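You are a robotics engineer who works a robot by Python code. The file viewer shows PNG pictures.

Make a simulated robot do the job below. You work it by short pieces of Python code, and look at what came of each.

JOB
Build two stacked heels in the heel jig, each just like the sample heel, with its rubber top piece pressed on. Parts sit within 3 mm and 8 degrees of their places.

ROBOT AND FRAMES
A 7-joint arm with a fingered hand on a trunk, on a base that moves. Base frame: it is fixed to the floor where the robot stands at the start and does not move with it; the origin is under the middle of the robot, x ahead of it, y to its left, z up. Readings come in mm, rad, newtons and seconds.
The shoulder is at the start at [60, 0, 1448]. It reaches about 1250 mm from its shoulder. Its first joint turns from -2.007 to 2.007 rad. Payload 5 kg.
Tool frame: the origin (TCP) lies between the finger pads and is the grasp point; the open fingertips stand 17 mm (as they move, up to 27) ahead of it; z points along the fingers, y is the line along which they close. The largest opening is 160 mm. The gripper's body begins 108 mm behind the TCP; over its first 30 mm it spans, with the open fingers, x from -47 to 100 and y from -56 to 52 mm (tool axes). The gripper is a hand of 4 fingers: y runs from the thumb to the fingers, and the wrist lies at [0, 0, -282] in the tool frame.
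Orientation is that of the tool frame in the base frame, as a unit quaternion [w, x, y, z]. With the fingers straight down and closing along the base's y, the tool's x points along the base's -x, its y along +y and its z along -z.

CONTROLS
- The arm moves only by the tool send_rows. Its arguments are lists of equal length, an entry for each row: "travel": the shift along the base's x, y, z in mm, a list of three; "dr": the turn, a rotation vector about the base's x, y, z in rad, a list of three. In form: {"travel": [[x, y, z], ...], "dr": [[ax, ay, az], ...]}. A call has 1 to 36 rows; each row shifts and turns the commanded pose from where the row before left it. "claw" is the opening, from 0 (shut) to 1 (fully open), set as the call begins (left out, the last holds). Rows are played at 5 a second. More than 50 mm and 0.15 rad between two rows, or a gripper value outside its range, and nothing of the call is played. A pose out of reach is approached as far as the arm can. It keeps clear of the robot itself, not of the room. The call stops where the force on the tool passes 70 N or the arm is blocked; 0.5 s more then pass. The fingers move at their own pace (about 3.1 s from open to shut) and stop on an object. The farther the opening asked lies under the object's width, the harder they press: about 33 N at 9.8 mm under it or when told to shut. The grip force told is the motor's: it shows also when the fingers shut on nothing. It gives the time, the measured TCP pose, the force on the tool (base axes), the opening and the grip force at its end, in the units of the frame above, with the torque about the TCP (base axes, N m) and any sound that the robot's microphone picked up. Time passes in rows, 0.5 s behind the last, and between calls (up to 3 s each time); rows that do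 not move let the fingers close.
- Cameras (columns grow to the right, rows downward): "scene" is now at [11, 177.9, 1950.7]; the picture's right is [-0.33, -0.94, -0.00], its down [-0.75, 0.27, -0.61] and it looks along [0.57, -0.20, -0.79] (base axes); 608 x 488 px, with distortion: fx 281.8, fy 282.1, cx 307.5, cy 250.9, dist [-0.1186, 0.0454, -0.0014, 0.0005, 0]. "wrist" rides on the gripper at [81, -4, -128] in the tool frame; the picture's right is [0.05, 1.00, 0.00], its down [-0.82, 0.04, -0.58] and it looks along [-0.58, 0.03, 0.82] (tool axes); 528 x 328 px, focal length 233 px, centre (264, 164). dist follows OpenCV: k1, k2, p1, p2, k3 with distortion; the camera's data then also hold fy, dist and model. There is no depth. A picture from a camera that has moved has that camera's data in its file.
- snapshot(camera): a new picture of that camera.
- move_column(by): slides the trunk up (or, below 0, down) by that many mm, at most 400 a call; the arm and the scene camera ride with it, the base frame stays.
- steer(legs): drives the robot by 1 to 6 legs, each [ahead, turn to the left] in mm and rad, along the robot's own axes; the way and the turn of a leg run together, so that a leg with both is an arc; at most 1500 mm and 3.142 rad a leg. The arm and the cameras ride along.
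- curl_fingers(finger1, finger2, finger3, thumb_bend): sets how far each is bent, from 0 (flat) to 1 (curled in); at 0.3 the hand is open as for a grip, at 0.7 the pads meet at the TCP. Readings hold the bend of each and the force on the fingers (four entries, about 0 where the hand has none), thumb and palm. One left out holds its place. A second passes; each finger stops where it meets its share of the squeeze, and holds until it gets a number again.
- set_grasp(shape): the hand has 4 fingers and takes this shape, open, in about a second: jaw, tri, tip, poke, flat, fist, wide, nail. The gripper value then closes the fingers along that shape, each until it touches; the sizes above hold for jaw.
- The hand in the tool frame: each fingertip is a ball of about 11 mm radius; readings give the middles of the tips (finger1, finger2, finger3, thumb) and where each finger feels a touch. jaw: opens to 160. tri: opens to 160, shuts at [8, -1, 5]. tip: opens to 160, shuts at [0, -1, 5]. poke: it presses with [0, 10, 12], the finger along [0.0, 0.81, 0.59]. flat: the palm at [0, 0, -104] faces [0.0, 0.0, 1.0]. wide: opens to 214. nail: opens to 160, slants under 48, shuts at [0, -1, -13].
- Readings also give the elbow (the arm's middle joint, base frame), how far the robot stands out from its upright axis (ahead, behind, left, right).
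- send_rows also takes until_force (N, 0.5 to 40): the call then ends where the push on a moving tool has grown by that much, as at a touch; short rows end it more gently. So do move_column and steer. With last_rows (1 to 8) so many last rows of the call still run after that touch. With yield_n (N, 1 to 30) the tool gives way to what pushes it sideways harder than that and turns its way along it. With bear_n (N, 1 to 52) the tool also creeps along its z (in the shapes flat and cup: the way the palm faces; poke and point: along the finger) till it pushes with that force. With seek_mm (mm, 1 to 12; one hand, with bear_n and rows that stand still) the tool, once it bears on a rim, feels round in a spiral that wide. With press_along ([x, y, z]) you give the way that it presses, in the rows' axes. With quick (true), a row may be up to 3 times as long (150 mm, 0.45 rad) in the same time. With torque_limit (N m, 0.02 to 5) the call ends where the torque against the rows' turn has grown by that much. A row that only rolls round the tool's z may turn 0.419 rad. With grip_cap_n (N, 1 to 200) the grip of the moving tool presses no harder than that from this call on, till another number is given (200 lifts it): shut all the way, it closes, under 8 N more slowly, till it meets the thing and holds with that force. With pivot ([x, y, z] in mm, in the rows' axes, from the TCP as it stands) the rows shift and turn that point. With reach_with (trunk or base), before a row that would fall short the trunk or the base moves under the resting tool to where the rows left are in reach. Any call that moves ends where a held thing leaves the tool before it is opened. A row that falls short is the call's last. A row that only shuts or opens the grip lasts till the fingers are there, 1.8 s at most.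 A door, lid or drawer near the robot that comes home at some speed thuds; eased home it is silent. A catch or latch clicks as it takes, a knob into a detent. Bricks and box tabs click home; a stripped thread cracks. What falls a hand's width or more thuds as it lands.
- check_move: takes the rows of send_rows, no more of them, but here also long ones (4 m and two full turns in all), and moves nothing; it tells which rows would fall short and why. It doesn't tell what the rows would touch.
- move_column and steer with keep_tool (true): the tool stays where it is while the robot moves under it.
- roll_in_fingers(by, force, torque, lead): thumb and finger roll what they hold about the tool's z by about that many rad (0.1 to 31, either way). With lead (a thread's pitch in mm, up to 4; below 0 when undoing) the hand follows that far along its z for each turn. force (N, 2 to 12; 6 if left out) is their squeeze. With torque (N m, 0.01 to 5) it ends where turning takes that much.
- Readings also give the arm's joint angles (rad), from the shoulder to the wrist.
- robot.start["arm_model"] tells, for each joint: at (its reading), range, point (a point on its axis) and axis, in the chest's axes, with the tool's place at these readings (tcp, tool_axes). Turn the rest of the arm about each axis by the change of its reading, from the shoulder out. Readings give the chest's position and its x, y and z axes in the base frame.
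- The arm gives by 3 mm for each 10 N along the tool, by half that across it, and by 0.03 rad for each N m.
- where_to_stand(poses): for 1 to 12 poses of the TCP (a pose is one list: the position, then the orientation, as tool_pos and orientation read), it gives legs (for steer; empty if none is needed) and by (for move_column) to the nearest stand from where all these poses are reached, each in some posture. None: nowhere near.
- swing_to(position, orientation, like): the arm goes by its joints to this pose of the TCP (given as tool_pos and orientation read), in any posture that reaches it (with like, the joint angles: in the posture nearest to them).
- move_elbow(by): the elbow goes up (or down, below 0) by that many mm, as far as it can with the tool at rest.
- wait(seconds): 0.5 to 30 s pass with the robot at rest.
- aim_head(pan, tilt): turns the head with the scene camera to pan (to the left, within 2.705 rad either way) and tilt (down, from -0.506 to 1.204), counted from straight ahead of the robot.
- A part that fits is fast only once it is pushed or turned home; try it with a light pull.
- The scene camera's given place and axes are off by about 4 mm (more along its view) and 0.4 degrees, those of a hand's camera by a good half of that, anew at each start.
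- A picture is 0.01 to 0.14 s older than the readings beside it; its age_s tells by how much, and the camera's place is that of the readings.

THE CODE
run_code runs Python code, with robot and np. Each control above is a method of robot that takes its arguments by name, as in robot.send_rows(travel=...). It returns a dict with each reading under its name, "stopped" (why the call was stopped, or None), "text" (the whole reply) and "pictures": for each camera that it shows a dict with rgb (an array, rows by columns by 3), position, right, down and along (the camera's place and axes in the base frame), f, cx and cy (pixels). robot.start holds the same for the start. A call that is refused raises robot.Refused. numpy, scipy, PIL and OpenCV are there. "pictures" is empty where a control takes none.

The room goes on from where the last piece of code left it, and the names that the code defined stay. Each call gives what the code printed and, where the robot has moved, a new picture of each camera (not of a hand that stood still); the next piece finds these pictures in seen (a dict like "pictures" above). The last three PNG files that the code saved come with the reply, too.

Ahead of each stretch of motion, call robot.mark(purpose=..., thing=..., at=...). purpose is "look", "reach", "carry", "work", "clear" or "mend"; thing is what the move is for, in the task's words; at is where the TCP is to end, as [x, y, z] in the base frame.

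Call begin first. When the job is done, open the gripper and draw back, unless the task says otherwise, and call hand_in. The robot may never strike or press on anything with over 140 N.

Request:
begin()

```text
The code runs in /workdir/runs/start0.
t: 0.0
tool_pos: [465.9, -374.6, 1049.4]
orientation: [0.0, 0.0, 1.0, 0.0]
force: [1.0, -0.3, 0.0]
torque: [0.02, 0.01, 0.0]
finger_gap: 159.8
grip_force: 0.1
shape: jaw
bend: [0.3, 0.3, 0.3, 0.3]
finger forces: [0.0, 0.0, 0.1, 0.1, 0.0, 0.0]
fingertips: [[30.5, 90.6, 7.6], [-0.3, 90.2, 7.0], [-30.4, 90.6, 7.4], [-0.1, -92.2, 4.2]]
joint angles: [0.862, 0.808, 0.14, 2.072, -0.367, 0.284, -1.984]
elbow: [317.6, -291.5, 1761.4]
trunk travel left (down, up): [-803.0, 187.0]
robot x, y, heading: [0.6, -4.8, -0.001]
stands out: [530.0, 310.0, 350.0, 483.0]
chest position: [-1.1, 0.1, 1448.9]
chest axes: [[1.0, 0.0, -0.0001], [0.0, 1.0, 0.0001], [0.0001, -0.0001, 1.0]]
head pan, tilt: [-0.34, 0.918]
at 0 s; pictures: scene, wrist
```

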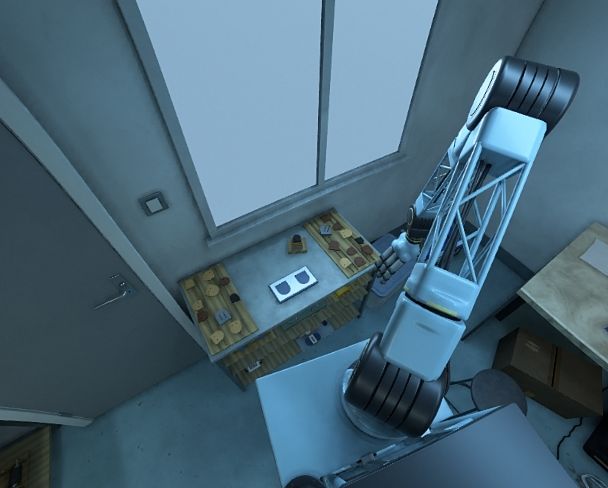

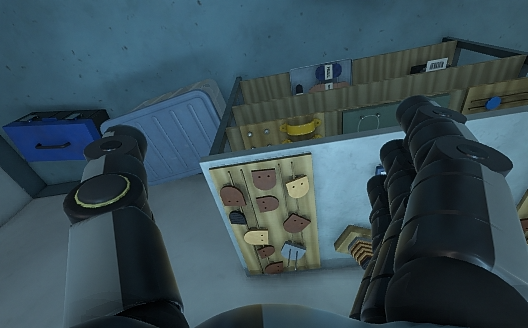

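```python
from PIL import Image
import cv2, json
s=robot.start
print(s.keys())
for k,v in s.items():
    if k not in('pictures','text'): print(k,v)
for c,p in s['pictures'].items():
    print(c,{k:v for k,v in p.items() if k!='rgb'})
def crop(rgb,box,sc,name):
    im=Image.fromarray(rgb).crop(box)
    im=im.resize((int(im.width*sc),int(im.height*sc)),Image.BICUBIC); im.save(name)
crop(s['pictures']['scene']['rgb'],(170,190,400,400),5,'a.png')
crop(s['pictures']['wrist']['rgb'],(180,130,400,300),5,'b.png')
```

```text
dict_keys(['stopped', 'text', 't', 'tool_pos', 'orientation', 'force', 'torque', 'finger_gap', 'grip_force', 'shape', 'bend', 'finger forces', 'fingertips', 'joint angles', 'elbow', 'trunk travel left (down, up)', 'robot x, y, heading', 'stands out', 'chest position', 'chest axes', 'head pan, tilt', 'pictures', 'arm_model'])
stopped None
t 0.0
tool_pos [465.9, -374.6, 1049.4]
orientation [0.0, 0.0, 1.0, 0.0]
force [1.0, -0.3, 0.0]
torque [0.02, 0.01, 0.0]
finger_gap 159.8
grip_force 0.1
shape jaw
bend [0.3, 0.3, 0.3, 0.3]
finger forces [0.0, 0.0, 0.1, 0.1, 0.0, 0.0]
fingertips [[30.5, 90.6, 7.6], [-0.3, 90.2, 7.0], [-30.4, 90.6, 7.4], [-0.1, -92.2, 4.2]]
joint angles [0.862, 0.808, 0.14, 2.072, -0.367, 0.284, -1.984]
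elbow [317.6, -291.5, 1761.4]
trunk travel left (down, up) [-803.0, 187.0]
robot x, y, heading [0.6, -4.8, -0.001]
stands out [530.0, 310.0, 350.0, 483.0]
chest position [-1.1, 0.1, 1448.9]
chest axes [[1.0, 0.0, -0.0001], [0.0, 1.0, 0.0001], [0.0001, -0.0001, 1.0]]
head pan, tilt [-0.34, 0.918]
arm_model {'at': [0.86289, 0.80879, 0.13945, 2.07118, -0.36652, 0.28449, -1.98409], 'range': [[-1.95477, 1.95477], [-0.31416, 2.70526], [-2.56563, 2.56563], [0.03491, 2.56563], [-2.86234, 2.86234], [-2.00713, 2.00713], [-3.00197, 3.00197]], 'point': [[59.9, 0.2, -99.9], [59.9, 0.2, 0.1], [130.3, -82.1, 103.5], [318.5, -292.7, 313.8], [385.6, -339.1, 183.6], [466.2, -374.4, -117.1], [466.2, -374.4, -187.1]], 'axis': [[0.0001, -0.0001, -1.0], [0.7597, 0.6502, 0.0], [0.4703, -0.5495, 0.6905], [0.69, 0.7168, 0.1005], [0.2571, -0.1129, -0.9598], [0.4017, 0.9158, -0.0001], [0.0, -0.0002, -1.0]], 'slides': [False, False, False, False, False, False, False], 'tcp': [466.2, -374.5, -398.8], 'tool_axes': [[-1.0, 0.0, 0.0], [0.0, 1.0, -0.0002], [0.0, -0.0002, -1.0]]}
scene {'position': array([  11. ,  177.9, 1950.7]), 'right': array([-3.334e-01, -9.428e-01, -1.000e-04]), 'down': array([-0.7494,  0.2651, -0.6067]), 'along': array([ 0.572 , -0.2022, -0.7949]), 'f': 281.8, 'cx': 307.5, 'cy': 250.9, 'fy': 282.1, 'dist': array([-0.1186,  0.0454, -0.0014,  0.0005,  0.    ]), 'model': 'radial', 'age_s': 0.025}
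wrist {'position': array([ 384.6, -379.3, 1177.6]), 'right': array([-0.0532,  0.9986, -0.0013]), 'down': array([0.8146, 0.0442, 0.5782]), 'along': array([ 0.5774,  0.0297, -0.8159]), 'f': 233.4, 'cx': 264.0, 'cy': 164.0, 'age_s': 0.032}
at 0 s; pictures: a.png, b.png
```

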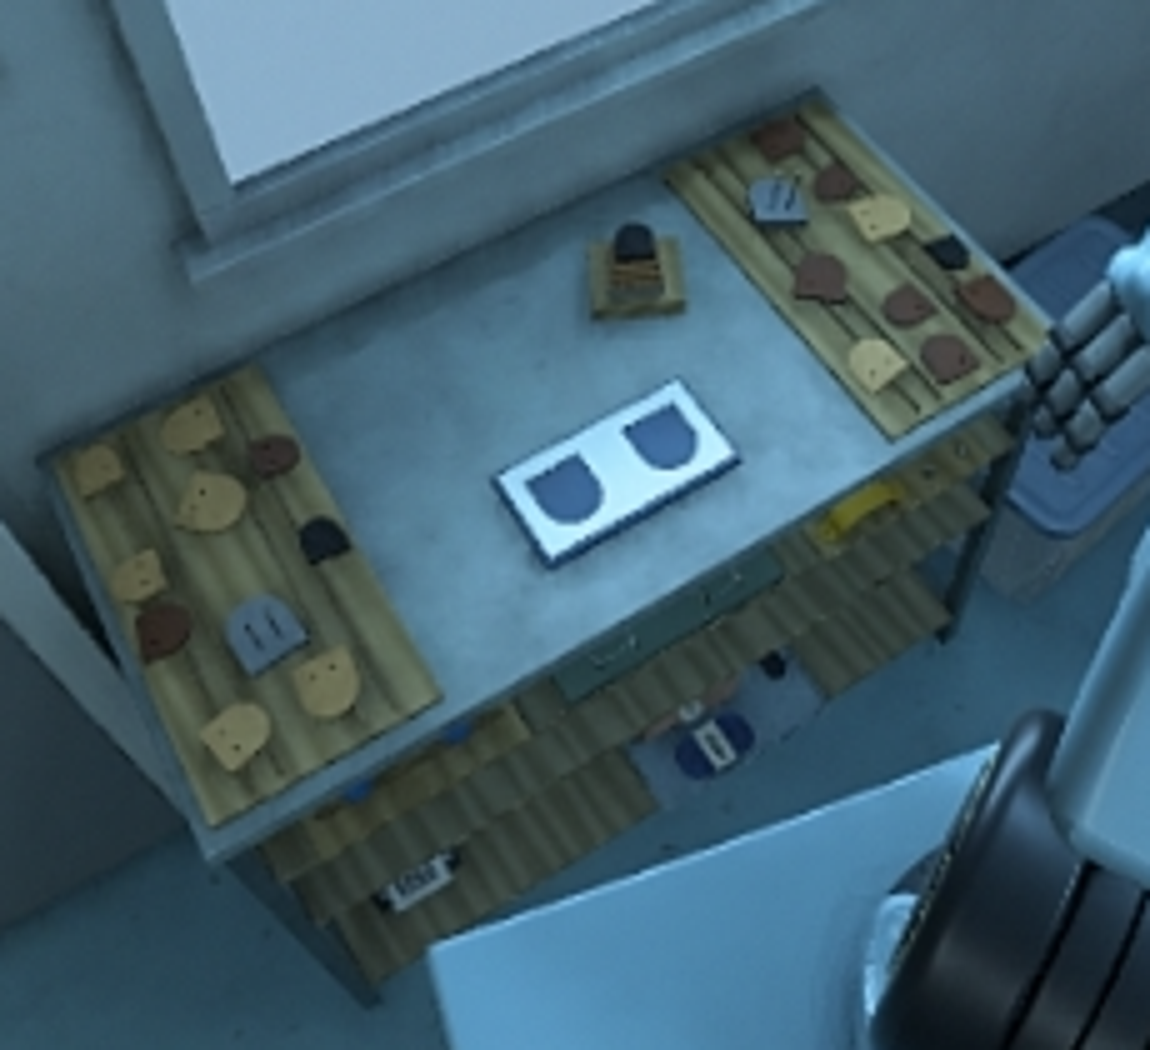

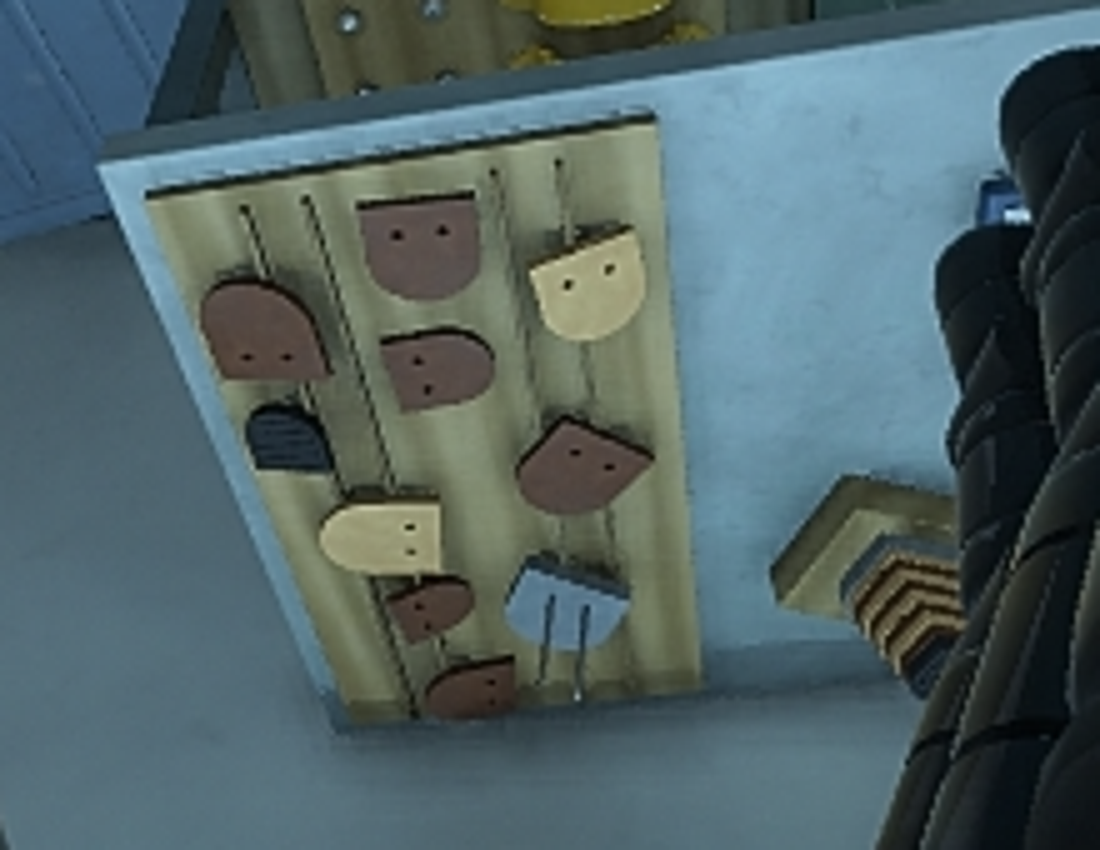

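```python
def ray(p,uv):
    uv=np.asarray(uv,float).reshape(-1,2)
    f=p['f'];fy=p.get('fy',f)
    K=np.array([[f,0,p['cx']],[0,fy,p['cy']],[0,0,1]])
    if 'dist' in p:
        n=cv2.undistortPointsIter(uv.reshape(-1,1,2),K,np.array(p['dist']),None,None,(3,50,1e-9)).reshape(-1,2)
    else: n=(uv-[p['cx'],p['cy']])/f
    d=n[:,:1]*np.array(p['right'])+n[:,1:]*np.array(p['down'])+np.array(p['along'])
    return d/np.linalg.norm(d,axis=1,keepdims=True)
def hit(p,uv,z):
    d=ray(p,uv);o=np.array(p['position'])
    return o+d*((z-o[2])/d[:,2:3])
def proj(p,X):
    X=np.asarray(X,float).reshape(-1,3)-np.array(p['position'])
    x=X@np.array(p['right']);y=X@np.array(p['down']);z=X@np.array(p['along'])
    x=x/z;y=y/z
    if 'dist' in p:
        k1,k2,p1,p2,k3=p['dist'];r2=x*x+y*y
        rad=1+k1*r2+k2*r2**2+k3*r2**3
        x,y=x*rad+2*p1*x*y+p2*(r2+2*x*x),y*rad+p1*(r2+2*y*y)+2*p2*x*y
    return np.stack([p['f']*x+p['cx'],p.get('fy',p['f'])*y+p['cy']],1)
def tri(obs):
    A=np.zeros((3,3));b=np.zeros(3)
    for p,uv in obs:
        d=ray(p,uv)[0];M=np.eye(3)-np.outer(d,d);A+=M;b+=M@np.array(p['position'])
    X=np.linalg.solve(A,b)
    return X,[np.round(proj(p,X)[0]-uv,2) for p,uv in obs]
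S0=s['pictures']['scene'];W0=s['pictures']['wrist']
a=lambda x,y:np.array([170+x/5-.5,190+y/5-.5]);b=lambda x,y:np.array([180+x/5-.5,130+y/5-.5])
for n,u,v in [('tray corner',a(893,437),b(657,122)),('tan',a(877,365),b(590,288)),('brown',a(948,357),b(420,250)),('blk',a(947,252),b(288,440)),('br',a(820,277),b(582,468)),('tan2',a(882,217),b(385,537)),('far corner',a(665,175),b(703,690))]:
    print(n,tri([(S0,u),(W0,v)]))
```

```text
tray corner (array([ 651.43115345, -264.11089071,  753.43285347]), [array([-0.03, -0.19]), array([ 0.09, -0.47])])
tan (array([ 733.68828064, -282.13483263,  764.75358127]), [array([ 0.03, -0.74]), array([ 0.56, -1.56])])
brown (array([ 725.25590981, -361.46295664,  752.61808387]), [array([ 0.05, -0.72]), array([ 0.6 , -1.53])])
blk (array([ 851.48829922, -422.31520165,  757.90482102]), [array([ 0.35, -0.85]), array([ 1.2 , -1.62])])
br (array([ 856.68488425, -269.98306598,  767.49996473]), [array([ 0.1 , -0.45]), array([ 0.44, -0.88])])
tan2 (array([ 912.16028537, -369.27389424,  770.61475103]), [array([ 0.34, -0.8 ]), array([ 1.08, -1.49])])
far corner (array([1059.48370746, -164.33047301,  763.9394812 ]), [array([ 0.32, -0.95]), array([ 0.95, -1.66])])
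at 0 s; pictures: none, as the robot has not moved
```

```python
for n,u in [('bench FL',a(212,860)),('bench BL',a(38,460)),('bench BR',a(818,88)),('bench FR',a(1060,335)),('jig1',a(495,482)),('jig2',a(676,378)),('jig3',a(740,455)),('jig4',a(549,562)),('pocketL',a(566,488)),('pocketR',a(662,436)),('sample',a(637,290)),('trayL',a(441,697)),('trayL',a(216,825)),('trayL',a(255,366)),('plateL',a(265,635)),('rubL',a(324,540))]:
    print(n,hit(S0,u,755).round())
def ortho(p,x0,x1,y0,y1,z,res=1.0):
    # top view: up=+x, left=+y
    xs=np.arange(x1,x0,-res);ys=np.arange(y1,y0,-res)
    X,Y=np.meshgrid(xs,ys,indexing='ij')
    P=np.stack([X,Y,np.full_like(X,z,dtype=float)],-1).reshape(-1,3)
    uv=proj(p,P).reshape(len(xs),len(ys),2).astype(np.float32)
    return cv2.remap(p['rgb'],uv[...,0],uv[...,1],cv2.INTER_CUBIC)
Image.fromarray(ortho(S0,500,1200,-600,700,760,1)).save('a.png')
```

```text
bench FL [[453. 449. 755.]]
bench BL [[907. 560. 755.]]
bench BR [[1135. -384.  755.]]
bench FR [[ 705. -483.  755.]]
jig1 [[732. 126. 755.]]
jig2 [[790. -82. 755.]]
jig3 [[ 681. -112.  755.]]
jig4 [[631. 100. 755.]]
pocketL [[703.  62. 755.]]
pocketR [[728. -46. 755.]]
sample [[912. -80. 755.]]
trayL [[533. 229. 755.]]
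trayL [[482. 441. 755.]]
trayL [[950. 329. 755.]]
plateL [[644. 369. 755.]]
rubL [[724. 298. 755.]]
at 0 s; pictures: a.png
```

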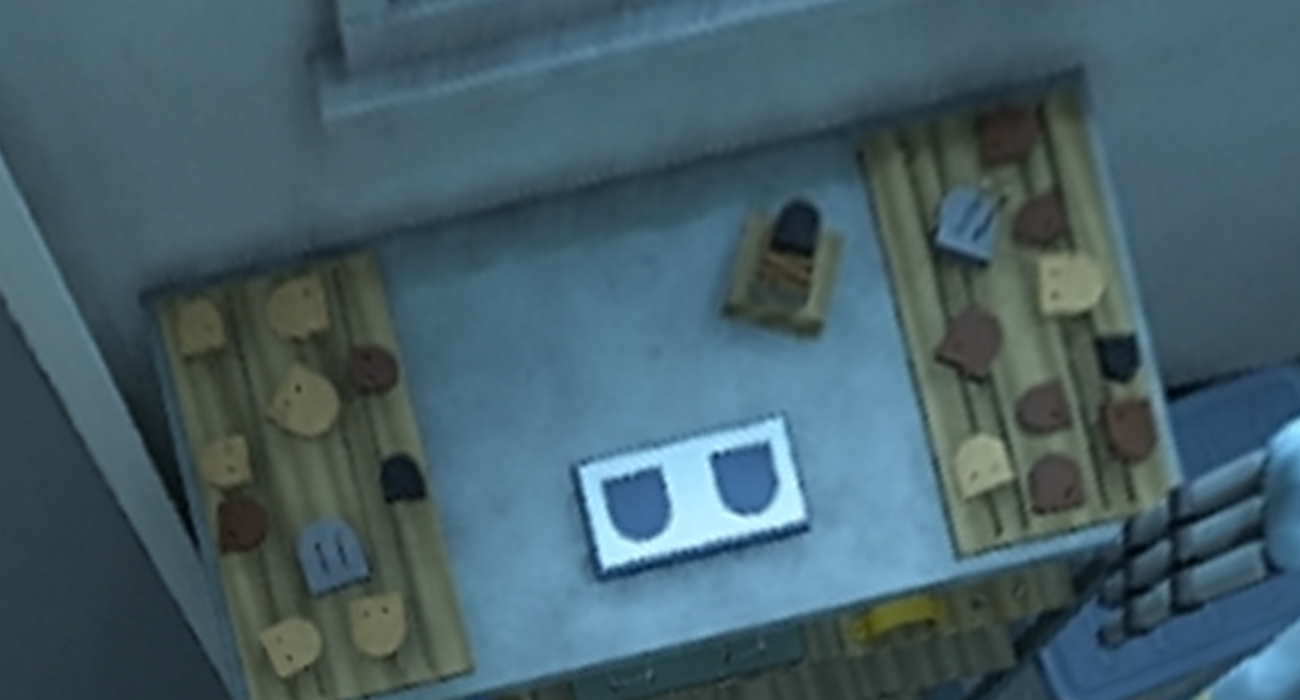

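```python
from scipy.spatial.transform import Rotation as Rot
for z in (200,300,400,500): print(z,hit(S0,[(256,379),(368,340),(283,487)],z).round().tolist())
def Rdown(yaw): # tool down, yaw about base z; yaw 0 = start orientation
    return Rot.from_euler('z',yaw)*Rot.from_quat([0,1,0,0])
def q(R):
    x,y,z,w=R.as_quat();return [float(w),float(x),float(y),float(z)]
def RfromQ(qq): return Rot.from_quat([qq[1],qq[2],qq[3],qq[0]])
pts=[(1065,-305),(875,500),(555,410),(715,-355),(700,60),(730,-45),(890,400),(770,-430)]
poses=[[x,y,770]+q(Rdown(0.26)) for x,y in pts]
print(robot.where_to_stand(poses=poses))
```

```text
200 [[472.0, 339.0, 200.0], [467.0, -393.0, 200.0], [-82.0, 341.0, 200.0]]
300 [[446.0, 330.0, 300.0], [441.0, -360.0, 300.0], [-77.0, 332.0, 300.0]]
400 [[419.0, 321.0, 400.0], [415.0, -328.0, 400.0], [-72.0, 322.0, 400.0]]
500 [[393.0, 312.0, 500.0], [389.0, -295.0, 500.0], [-66.0, 313.0, 500.0]]
{'stopped': None, 'text': 'legs: [[225.0, 0.0]]\nby: -300.0', 'legs': [[225.0, 0.0]], 'by': -300.0, 'pictures': {}}
at 0 s; pictures: scene, wrist
```

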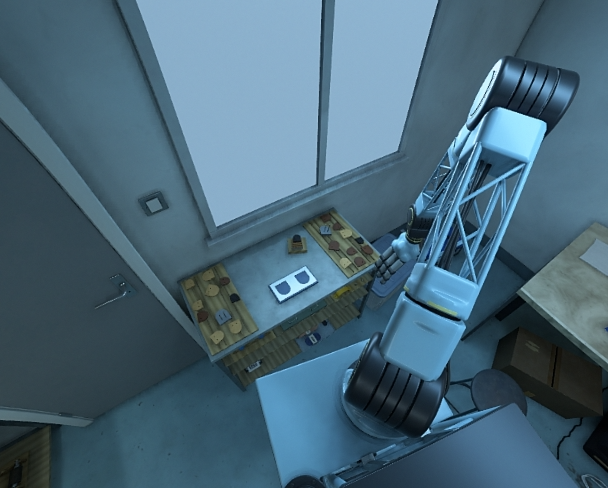

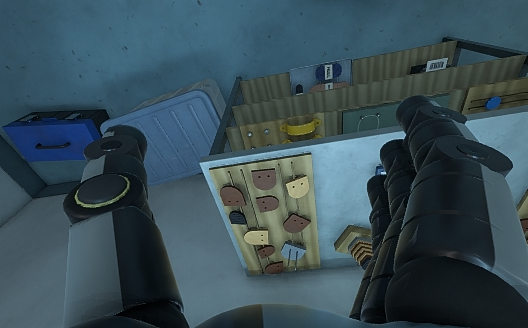

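```python
LOG=[]
def show(r,keys=('stopped','t','tool_pos','orientation','force','torque','finger_gap','grip_force')):
    print({k:r.get(k) for k in keys})
robot.mark(purpose="reach",thing="heel parts on the bench",at=[466,-375,1049])
r=robot.move_column(by=-300,keep_tool=True)
print(r['text'])
```

```text
t: 5.0
tool_pos: [466.4, -374.8, 1049.7]
orientation: [0.0, 0.0, 1.0, 0.0]
force: [0.7, 1.2, 0.3]
torque: [0.01, -0.01, 0.0]
finger_gap: 159.8
grip_force: 0.1
shape: jaw
bend: [0.3, 0.3, 0.3, 0.3]
finger forces: [0.1, 0.0, 0.1, 0.0, 0.1, 0.1]
fingertips: [[29.7, 89.7, 5.9], [-0.1, 89.7, 6.1], [-29.8, 89.5, 5.6], [-0.1, -92.2, 4.2]]
joint angles: [1.061, 0.312, 0.368, 2.026, -0.15, 0.829, -2.176]
elbow: [165.9, -160.6, 1611.5]
trunk travel left (down, up): [-503.0, 487.0]
robot x, y, heading: [0.6, -4.8, -0.001]
stands out: [535.0, 310.0, 350.0, 483.0]
chest position: [-0.4, 0.6, 1149.3]
chest axes: [[1.0, 0.0, 0.0], [0.0, 1.0, 0.0], [0.0, 0.0, 1.0]]
head pan, tilt: [-0.34, 0.918]
at 5 s; pictures: scene, wrist
```

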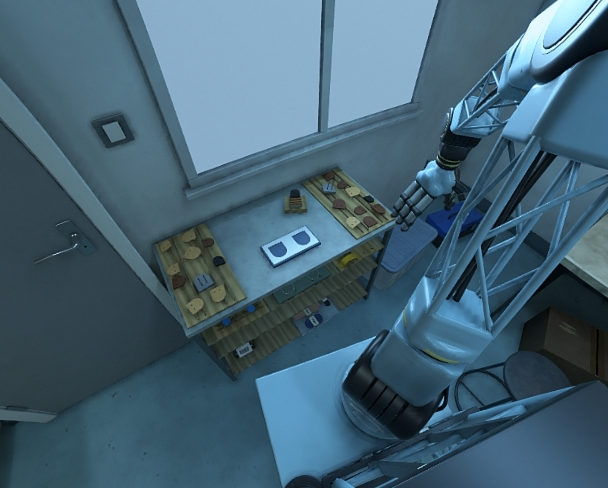

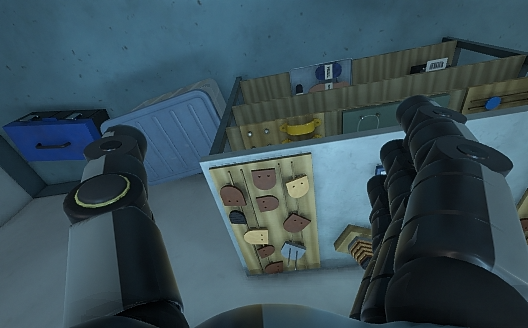

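```python
S1=seen['scene'];W1=seen['wrist']
def avg(cam,n=6):
    ps=[]
    for i in range(n):
        r=robot.snapshot(camera=cam)
        p=r['pictures'][cam] if 'pictures' in r else r
        ps.append(p)
    o=dict(ps[-1]);o['rgb']=np.mean([p['rgb'].astype(float) for p in ps],0).round().astype(np.uint8)
    return o
r=robot.snapshot(camera='scene');print(r.keys(),r['text'])
def gam(rgb,g=0.7): return (255*(rgb/255.)**g).astype(np.uint8)
crop(gam(S1['rgb']),(140,150,420,390),4.5,'a.png')
crop(gam(S1['rgb']),(200,300,608,488),3,'b.png')
for z in (800,900,950,1000,1050): print(z,hit(S1,[(256,379),(368,340),(283,487),(390,395)],z).round().tolist())
```

```text
dict_keys(['stopped', 'text', 'taken', 'pictures']) taken
800 [[235.0, 256.0, 800.0], [233.0, -100.0, 800.0], [-35.0, 257.0, 800.0], [65.0, -87.0, 800.0]]
900 [[209.0, 247.0, 900.0], [207.0, -67.0, 900.0], [-29.0, 248.0, 900.0], [59.0, -56.0, 900.0]]
950 [[196.0, 243.0, 950.0], [194.0, -51.0, 950.0], [-27.0, 243.0, 950.0], [56.0, -41.0, 950.0]]
1000 [[183.0, 238.0, 1000.0], [181.0, -34.0, 1000.0], [-24.0, 239.0, 1000.0], [53.0, -25.0, 1000.0]]
1050 [[169.0, 233.0, 1050.0], [168.0, -18.0, 1050.0], [-21.0, 234.0, 1050.0], [49.0, -9.0, 1050.0]]
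at 5 s; pictures: a.png, b.png
```

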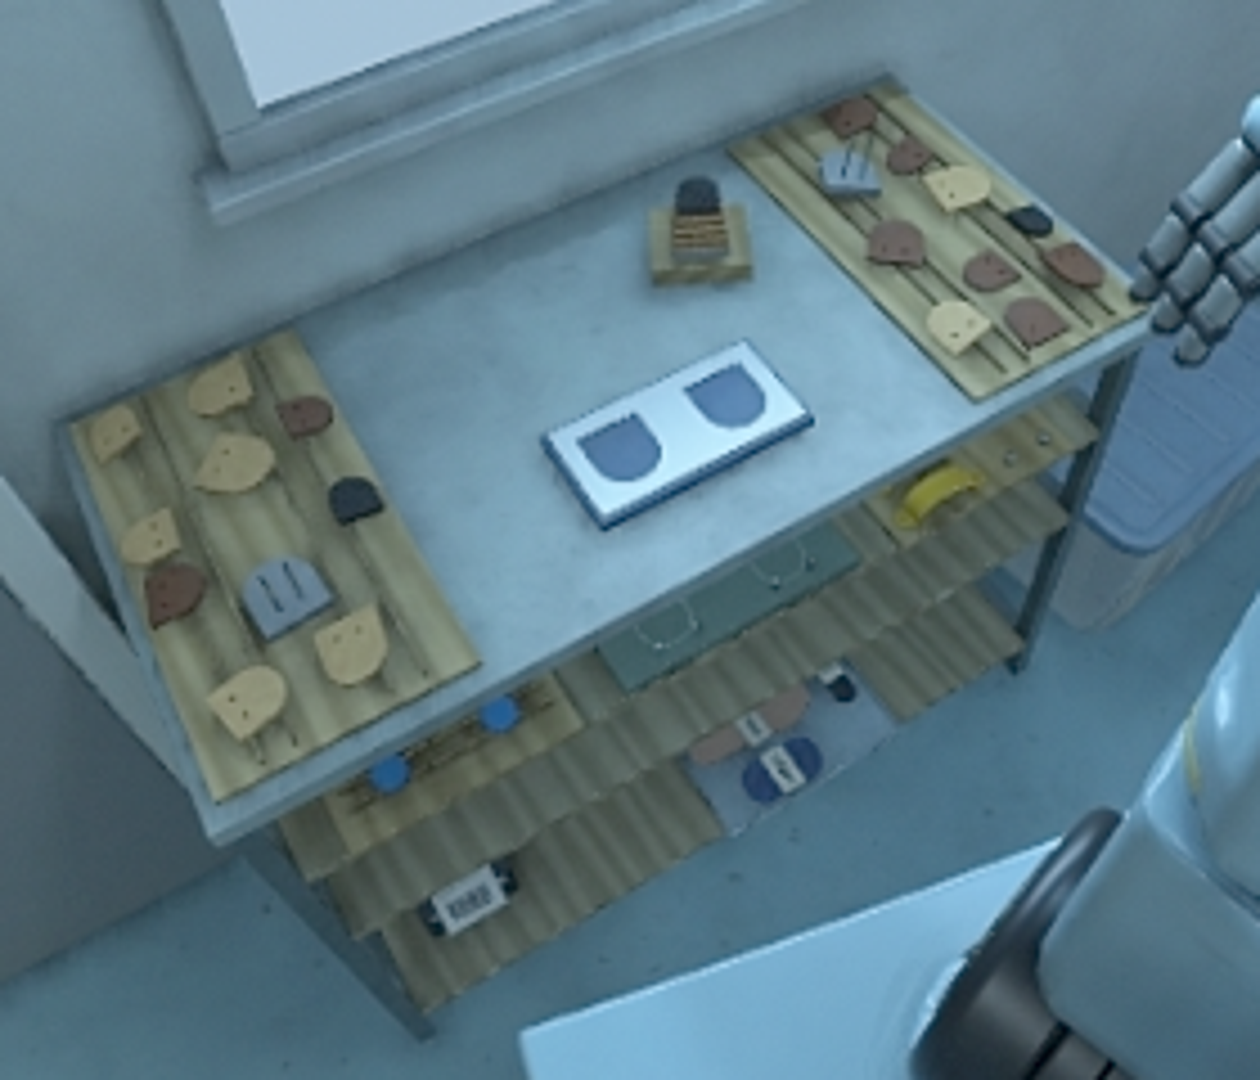

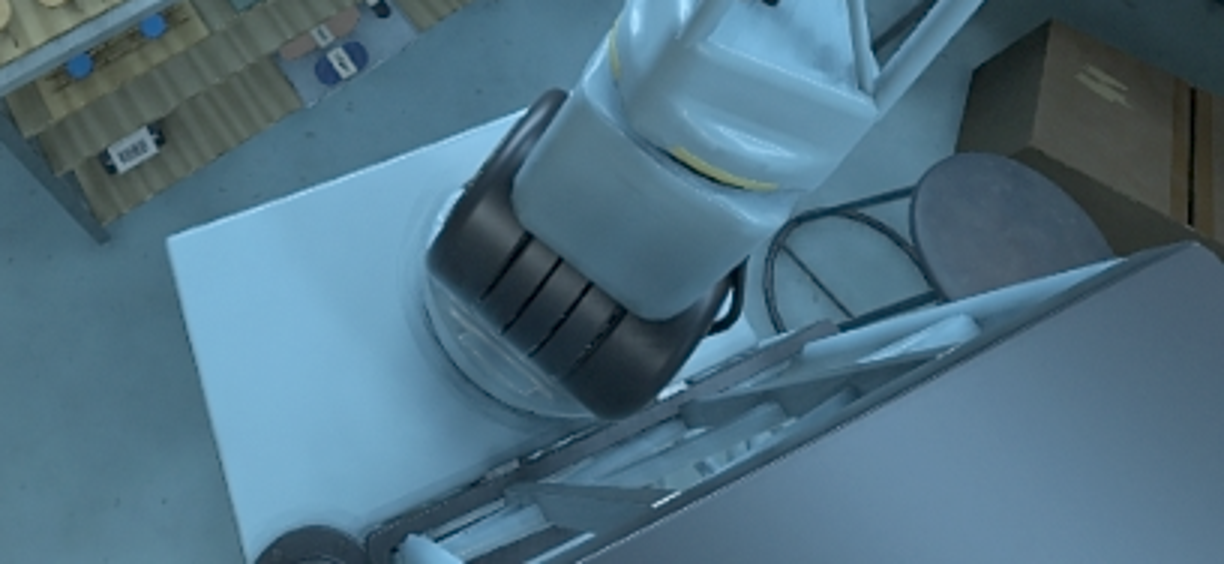

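```python
print('stool seat',tri([(S0,np.array([496,393.])),(S1,np.array([537,379.]))]))
for z in (0,200,300): print(z,hit(S1,[(456,392),(462,410)],z).round().tolist())
print('leg',hit(S1,[(140+430/4.5,150+1035/4.5),(140+1020/4.5,150+672/4.5)],0).round())
```

```text
stool seat (array([ -82.89750097, -769.25351037,  501.64418072]), [array([0.08, 0.13]), array([-0.09, -0.16])])
0 [[-6.0, -691.0, 0.0], [-95.0, -667.0, 0.0]]
200 [[-4.0, -585.0, 200.0], [-82.0, -564.0, 200.0]]
300 [[-3.0, -533.0, 300.0], [-76.0, -513.0, 300.0]]
leg [[ 477.  441.    0.]
 [ 693. -475.    0.]]
at 5 s; pictures: none, as the robot has not moved
```

```python
robot.mark(purpose="reach",thing="heel parts on the bench",at=[684,-225,1049])
r=robot.steer(legs=[[140,0.26]])
print(r['text'])
```

```text
t: 6.7
tool_pos: [684.2, -224.9, 1049.5]
orientation: [0.001, -0.129, 0.992, 0.0]
force: [-0.2, 0.3, -0.2]
torque: [-0.04, -0.01, 0.02]
finger_gap: 159.8
grip_force: 0.1
shape: jaw
bend: [0.3, 0.3, 0.3, 0.3]
finger forces: [0.0, 0.0, 0.0, 0.0, 0.1, 0.0]
fingertips: [[29.7, 89.7, 5.9], [-0.1, 89.7, 6.1], [-29.8, 89.5, 5.6], [-0.1, -92.2, 4.2]]
joint angles: [1.059, 0.312, 0.368, 2.028, -0.152, 0.827, -2.176]
elbow: [342.2, -93.9, 1611.8]
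trunk travel left (down, up): [-504.0, 486.0]
robot x, y, heading: [136.3, 21.0, 0.259]
stands out: [535.0, 310.0, 350.0, 483.0]
chest position: [138.4, 18.2, 1149.5]
chest axes: [[0.9665, 0.2569, 0.0001], [-0.2569, 0.9665, 0.0001], [-0.0001, -0.0001, 1.0]]
head pan, tilt: [-0.34, 0.918]
at 7 s; pictures: scene, wrist
```

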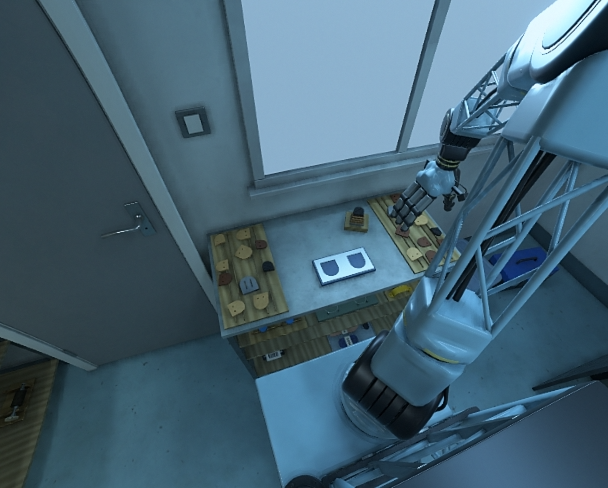

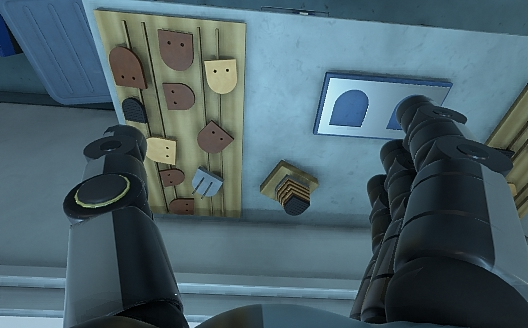

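```python
S2=avg('scene',8);W2=avg('wrist',8)
crop(gam(W2['rgb']),(90,0,270,225),5,'a.png')
crop(gam(W2['rgb']),(250,150,330,225),12,'b.png')
crop(gam(S2['rgb']),(200,185,470,340),5,'c.png')
print({k:v for k,v in W2.items() if k!='rgb'})
```

```text
{'position': array([ 607.4, -247.9, 1177. ]), 'right': array([-0.3071,  0.9517, -0.0017]), 'down': array([0.7762, 0.2515, 0.5781]), 'along': array([ 0.5506,  0.1762, -0.816 ]), 'f': 233.4, 'cx': 264.0, 'cy': 164.0, 'age_s': 0.05}
at 7 s; pictures: a.png, b.png, c.png
```

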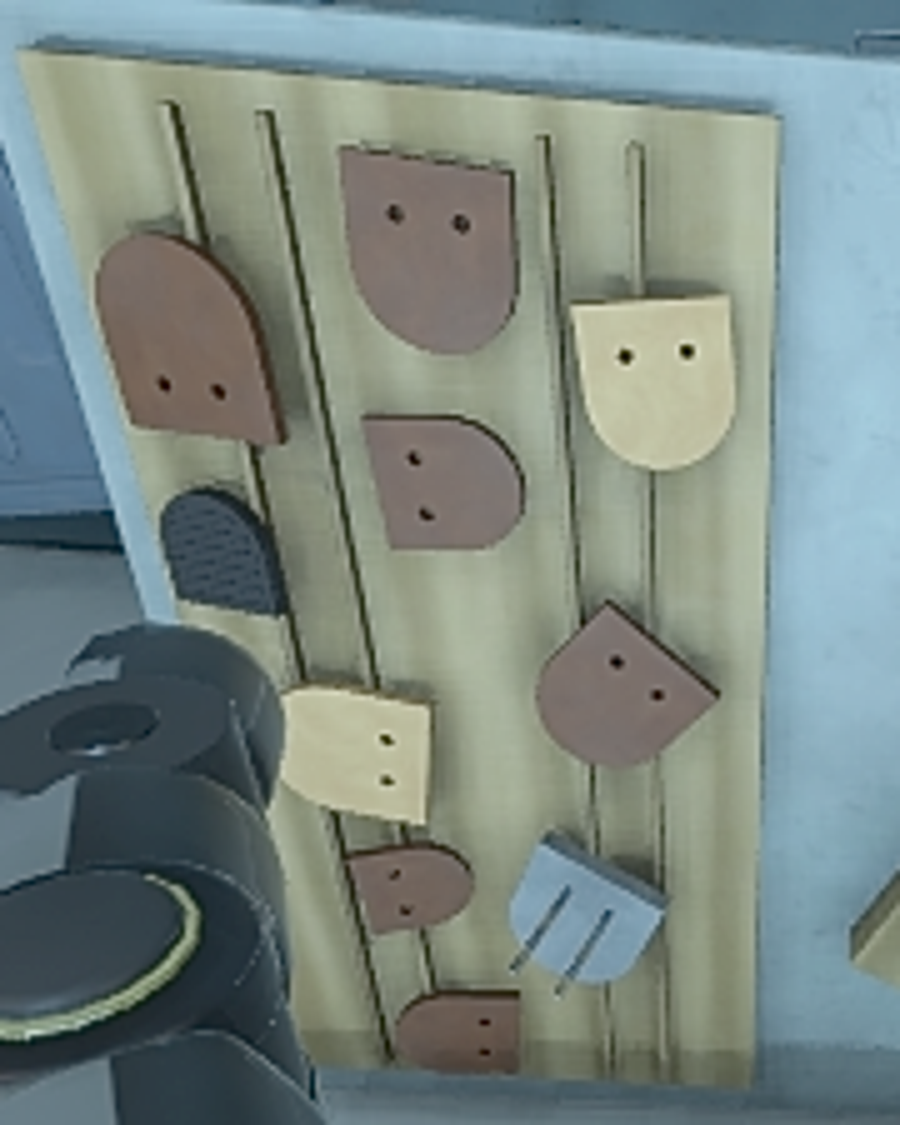

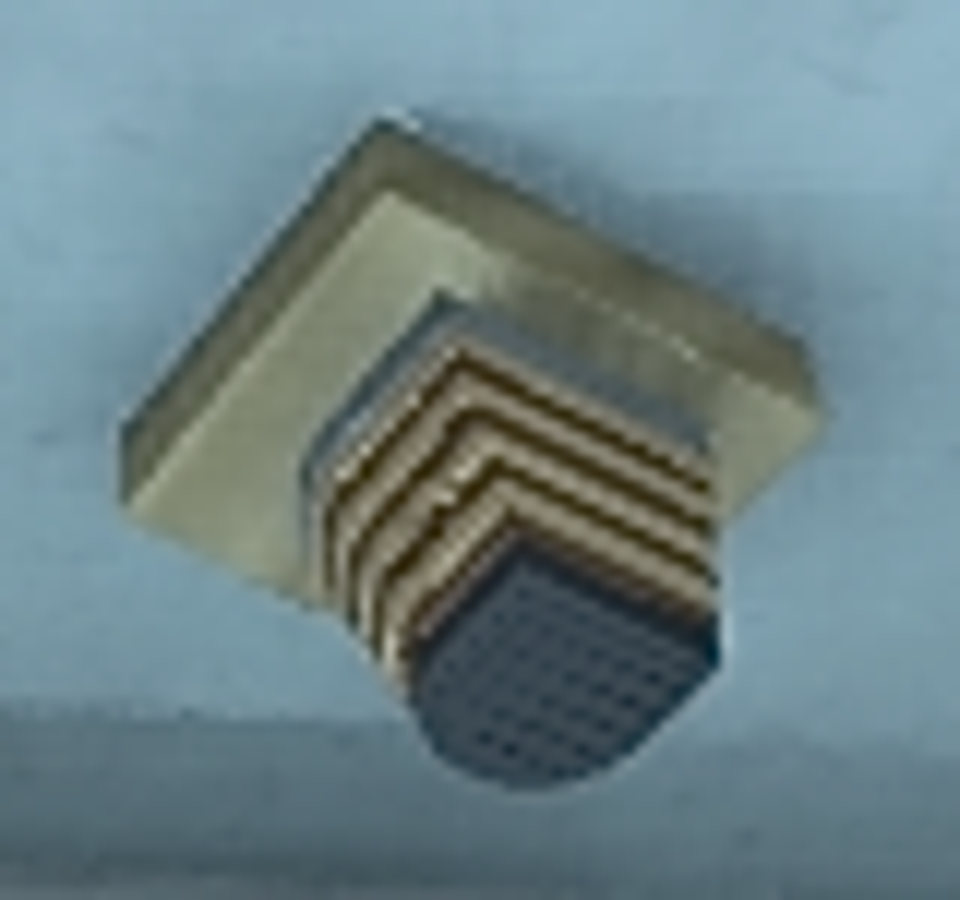

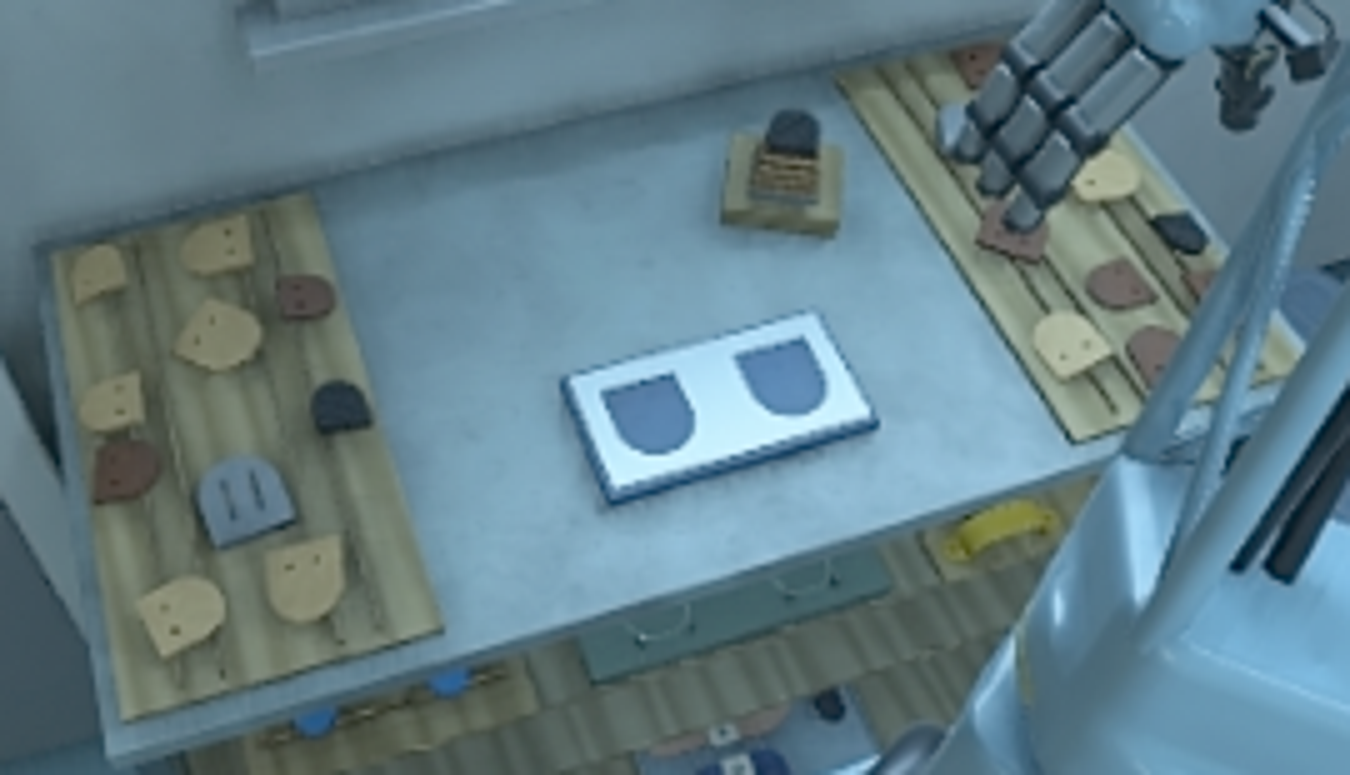

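```python
TH=0.262
def toB(P): # bench frame: u ahead, v left
    P=np.asarray(P,float);c,s_=np.cos(TH),np.sin(TH)
    return np.stack([P[...,0]*c+P[...,1]*s_,-P[...,0]*s_+P[...,1]*c,P[...,2]],-1)
def fromB(P):
    P=np.asarray(P,float);c,s_=np.cos(TH),np.sin(TH)
    return np.stack([P[...,0]*c-P[...,1]*s_,P[...,0]*s_+P[...,1]*c,P[...,2]],-1)
def grid(rgb,box,sc,name,step=10,g=0.7,marks=None):
    from PIL import ImageDraw
    im=Image.fromarray(gam(rgb,g)).crop(box)
    im=im.resize((int(im.width*sc),int(im.height*sc)),Image.BICUBIC)
    d=ImageDraw.Draw(im)
    for x in range((box[0]//step+1)*step,box[2],step):
        X=(x-box[0]+.5)*sc;d.line([(X,0),(X,8)],fill='red');d.text((X+2,8),str(x),fill='red')
    for y in range((box[1]//step+1)*step,box[3],step):
        Y=(y-box[1]+.5)*sc;d.line([(0,Y),(8,Y)],fill='red');d.text((10,Y-5),str(y),fill='red')
    if marks is not None:
        for m in marks:
            m=np.asarray(m).reshape(-1,2)
            for u,v in m:
                X=(u-box[0]+.5)*sc;Y=(v-box[1]+.5)*sc;d.ellipse([X-1,Y-1,X+1,Y+1],fill='lime')
    if name: im.save(name)
    return im
grid(S0['rgb'],(170,200,270,300),9,'a.png')
grid(S1['rgb'],(145,160,245,260),9,'b.png')
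grid(S2['rgb'],(195,155,295,255),9,'c.png')
```

```text
at 7 s; pictures: a.png, b.png, c.png
```

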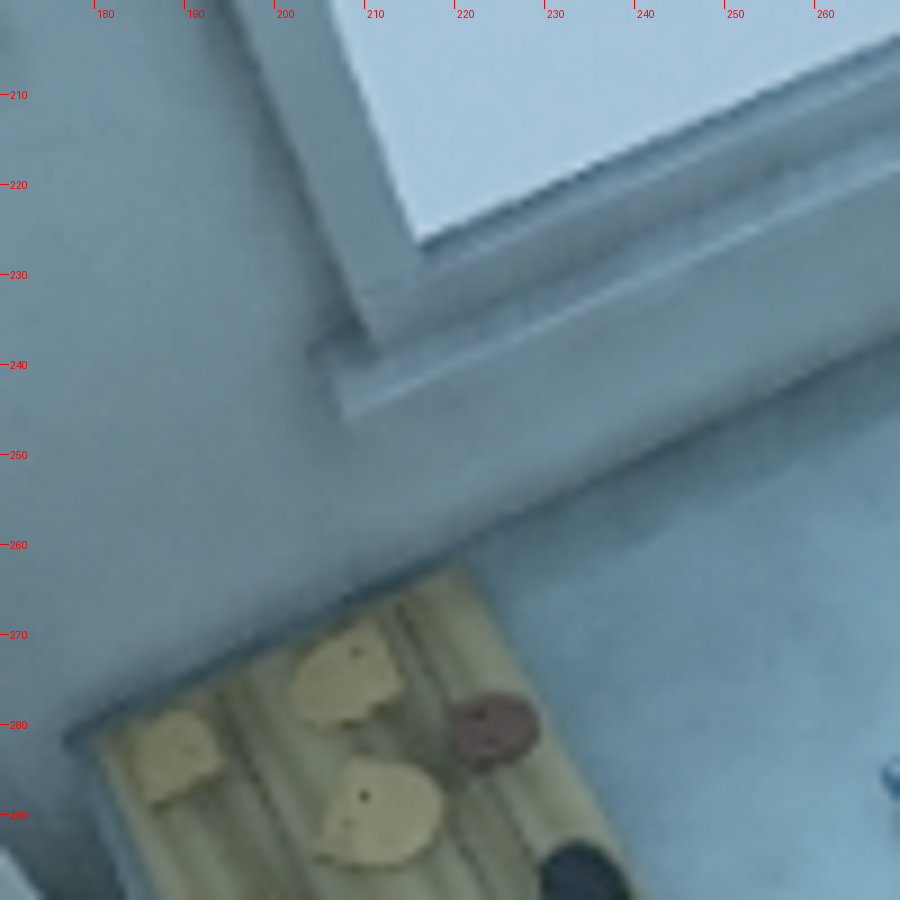

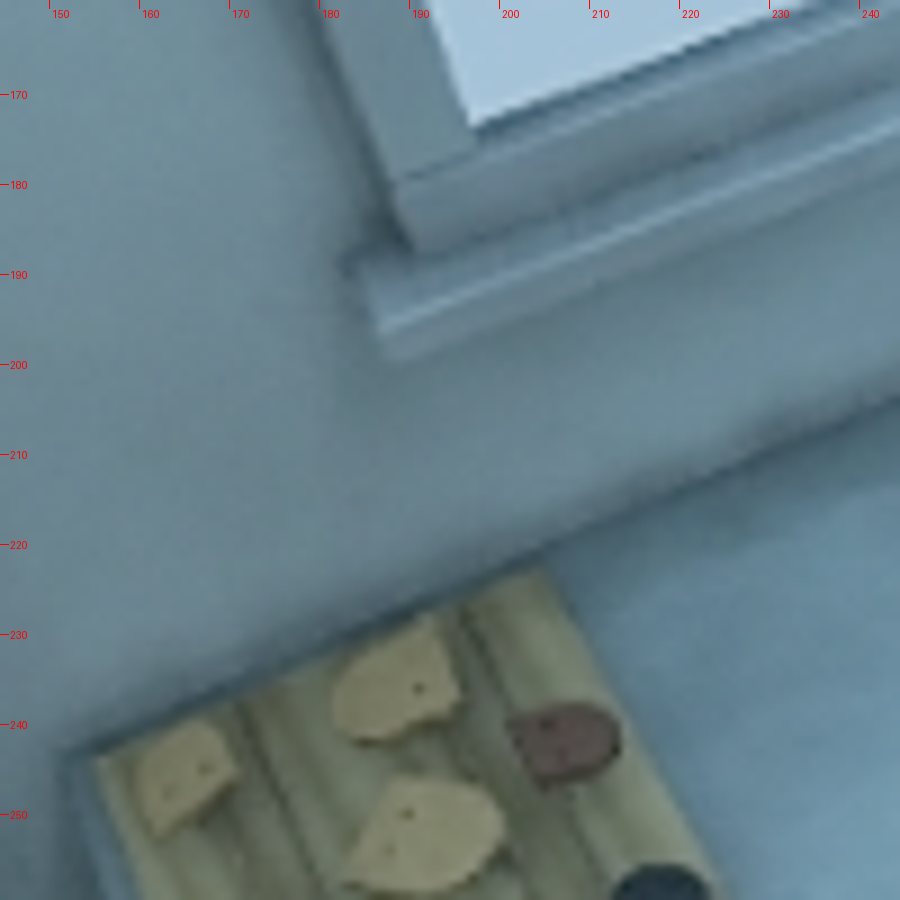

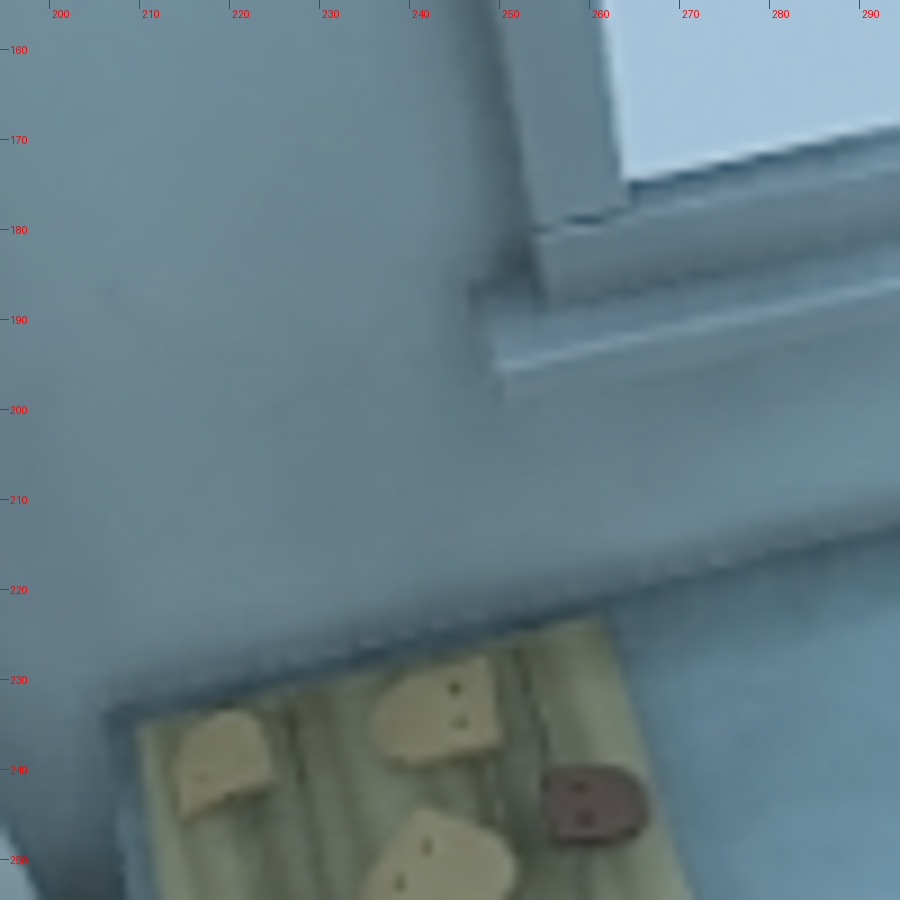

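```python
def T3(n,*uvs,cams=None):
    X,res=tri([(p,np.array(u,float)) for p,u in zip(cams or (S0,S1,S2),uvs)])
    print(n,toB(X).round(1),np.abs(res).max());return X
T3('sill front',(208,245),(186.5,196),(249.5,195.5))
T3('sill wall',(204.5,238.5),(183.5,189.5),(247.5,187.5))
T3('glass corner',(216,226.5),(197,173.5),(264,174.5))
T3('frame corner',(211.5,239),(190.5,187.5),(255,188.5))
T3('bench BL',(177,281.5),(151,243.3),(206.5,234))
T3('tray BL',(180,281.5),(155,244),(210,235))
T3('tray BR',(220.5,262),(204,222.5),(261,223.3))
T3('hole',(209.2,272),(191.5,231.5),(245,231))
T3('hole brown',(223.2,279),(205.3,240),(259,242))
print(toB(hit(S2,[(219,239)],765)))
print(toB(np.array([[1065,-305,760.],[975,-265,760],[684,-225,1049],[138.4,18.2,1149]])))
```

```text
sill front [978.2  95.6 944.8] 0.32
sill wall [1028.6   93.2  941.6] 0.17
glass corner [1012.4   24.9  997.3] 0.16
frame corner [970.9  71.  978.3] 0.57
bench BL [1003.7  302.7  777.1] 0.25
tray BL [1009.5  291.8  759.2] 0.18
tray BR [1001.3   70.2  760.6] 0.47
hole [953.5 142.5 789.8] 1.3
hole brown [879.6 104.2 786.2] 0.33
[[967.90574271 257.12270468 765.        ]]
[[ 949.65677809 -570.44018427  760.        ]
 [ 873.08864113 -508.49407541  760.        ]
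 [ 602.37985337 -394.48639045 1049.        ]
 [ 138.39097889  -18.26846909 1149.        ]]
at 7 s; pictures: none, as the robot has not moved
```

```python
import time
def camR(p): return np.stack([p['right'],p['down'],p['along']],1)
def orth(M):
    U,_,Vt=np.linalg.svd(M);return U@Vt
for W,rr in((W0,s),(W2,r)):
    pass
Rt0=RfromQ(s['orientation']).as_matrix()
MR=orth(Rt0.T@camR(W0)); Mp=Rt0.T@(W0['position']-np.array(s['tool_pos']))
print(MR.round(4),Mp)
Rt2=RfromQ([0.001,-0.129,0.992,0.0]).as_matrix()
print((Rt2.T@camR(W2)).round(4),Rt2.T@(W2['position']-np.array([684.2,-224.9,1049.5])))
W1=avg1=None
c=lambda x,y:np.array([90+x/5-.5,0+y/5-.5])
for n,u,v in [('br1 h',b(397,235),c(395,213)),('br1 h',b(443,231),c(461,223)),('tan h',b(568,285),c(626,357)),('tan h',b(609,269),c(687,352)),('br2',b(418,361),c(414,458)),('br2',b(427,389),c(427,514)),('br3',b(247,357),c(165,384)),('br3',b(287,357),c(219,392)),('br4',b(576,452),c(617,662)),('br4',b(609,467),c(657,695)),('tan2',b(410,527),c(387,740)),('tan2',b(411,551),c(387,781)),('tray',b(657,122),c(778,120)),('tray',b(146,198),c(20,52)),('rib',b(245,208),c(168,105)),('rib',b(560,162),c(636,146)),('spike tip',b(541,684),c(512,970)),('spike tip',b(578,700),c(558,993)),('spike foot',b(552,595),c(568,888)),('spike foot',b(585,606),c(609,912))]:
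    T3(n,u,v,cams=(W0,W2))
```

```text
[[ 0.0532 -0.8147 -0.5774]
 [ 0.9986  0.0442  0.0297]
 [ 0.0013 -0.5782  0.8159]] [  81.3   -4.7 -128.2]
[[ 0.0535 -0.8159 -0.5757]
 [ 0.9986  0.0445  0.0297]
 [ 0.0013 -0.5765  0.8171]] [  79.87518572   -2.62590831 -127.6579387 ]
br1 h [ 585.2 -543.6  771.5] 0.38
br1 h [ 586.9 -523.3  772. ] 0.31
tan h [ 622.5 -473.3  779.9] 0.36
tan h [ 621.1 -454.1  775.1] 0.36
br2 [ 661.8 -550.7  772.5] 0.24
br2 [ 682.6 -550.4  771.1] 0.37
br3 [ 640.4 -629.2  774.3] 0.46
br3 [ 640.9 -609.4  778.3] 0.28
br4 [ 734.7 -484.8  778.5] 0.19
br4 [ 747.2 -469.9  780.4] 0.13
tan2 [ 773.9 -578.9  779.3] 0.27
tan2 [ 793.6 -582.6  779.5] 0.3
tray [ 554.8 -424.9  763.7] 0.16
tray [ 548.9 -649.8  762.6] 0.21
rib [ 559.8 -607.   767.8] 0.04
rib [ 563.5 -467.7  768.3] 0.18
spike tip [ 843.  -523.9  835.1] 0.07
spike tip [ 847.4 -505.3  843.1] 0.45
spike foot [ 842.1 -513.   783.9] 0.22
spike foot [ 853.2 -496.1  785.7] 0.27
at 7 s; pictures: none, as the robot has not moved
```

```python
for p in (r['pictures'].get('wrist'),seen['wrist'],W2):
    if p: print(p['position'],p['right'],p['down'],p['along'])
print(r['tool_pos'],r['orientation'])
r2=robot.wait(seconds=0.5);print(r2['text'])
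p=robot.snapshot(camera='wrist')['pictures']['wrist'];print(p['position'],p['right'],p['down'],p['along'])
```

```text
[ 607.4 -247.9 1177. ] [-0.3071  0.9517 -0.0017] [0.7762 0.2515 0.5781] [ 0.5506  0.1762 -0.816 ]
[ 607.4 -247.9 1177. ] [-0.3071  0.9517 -0.0017] [0.7762 0.2515 0.5781] [ 0.5506  0.1762 -0.816 ]
[684.2, -224.9, 1049.5] [0.001, -0.129, 0.992, 0.0]
t: 7.2
tool_pos: [684.1, -225.0, 1049.4]
orientation: [0.001, -0.129, 0.992, 0.0]
force: [0.3, 0.1, -0.3]
mean force: [-0.07, 0.15, -0.03]
torque: [-0.01, -0.01, -0.02]
finger_gap: 159.8
grip_force: 0.1
shape: jaw
bend: [0.3, 0.3, 0.3, 0.3]
finger forces: [0.0, 0.0, 0.0, 0.1, 0.0, 0.0]
fingertips: [[29.7, 89.7, 5.9], [-0.1, 89.7, 6.1], [-29.8, 89.5, 5.6], [-0.1, -92.2, 4.2]]
joint angles: [1.059, 0.312, 0.368, 2.028, -0.15, 0.827, -2.176]
elbow: [340.5, -94.7, 1613.8]
trunk travel left (down, up): [-504.0, 486.0]
robot x, y, heading: [135.9, 20.9, 0.259]
stands out: [535.0, 310.0, 350.0, 483.0]
chest position: [138.2, 18.1, 1149.5]
chest axes: [[0.9665, 0.2568, -0.0001], [-0.2568, 0.9665, 0.0001], [0.0001, -0.0001, 1.0]]
head pan, tilt: [-0.34, 0.918]
[ 607.2 -248.  1176.9] [-0.307   0.9517 -0.0016] [0.7762 0.2514 0.5781] [ 0.5506  0.1762 -0.816 ]
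at 7 s; pictures: scene, wrist
```

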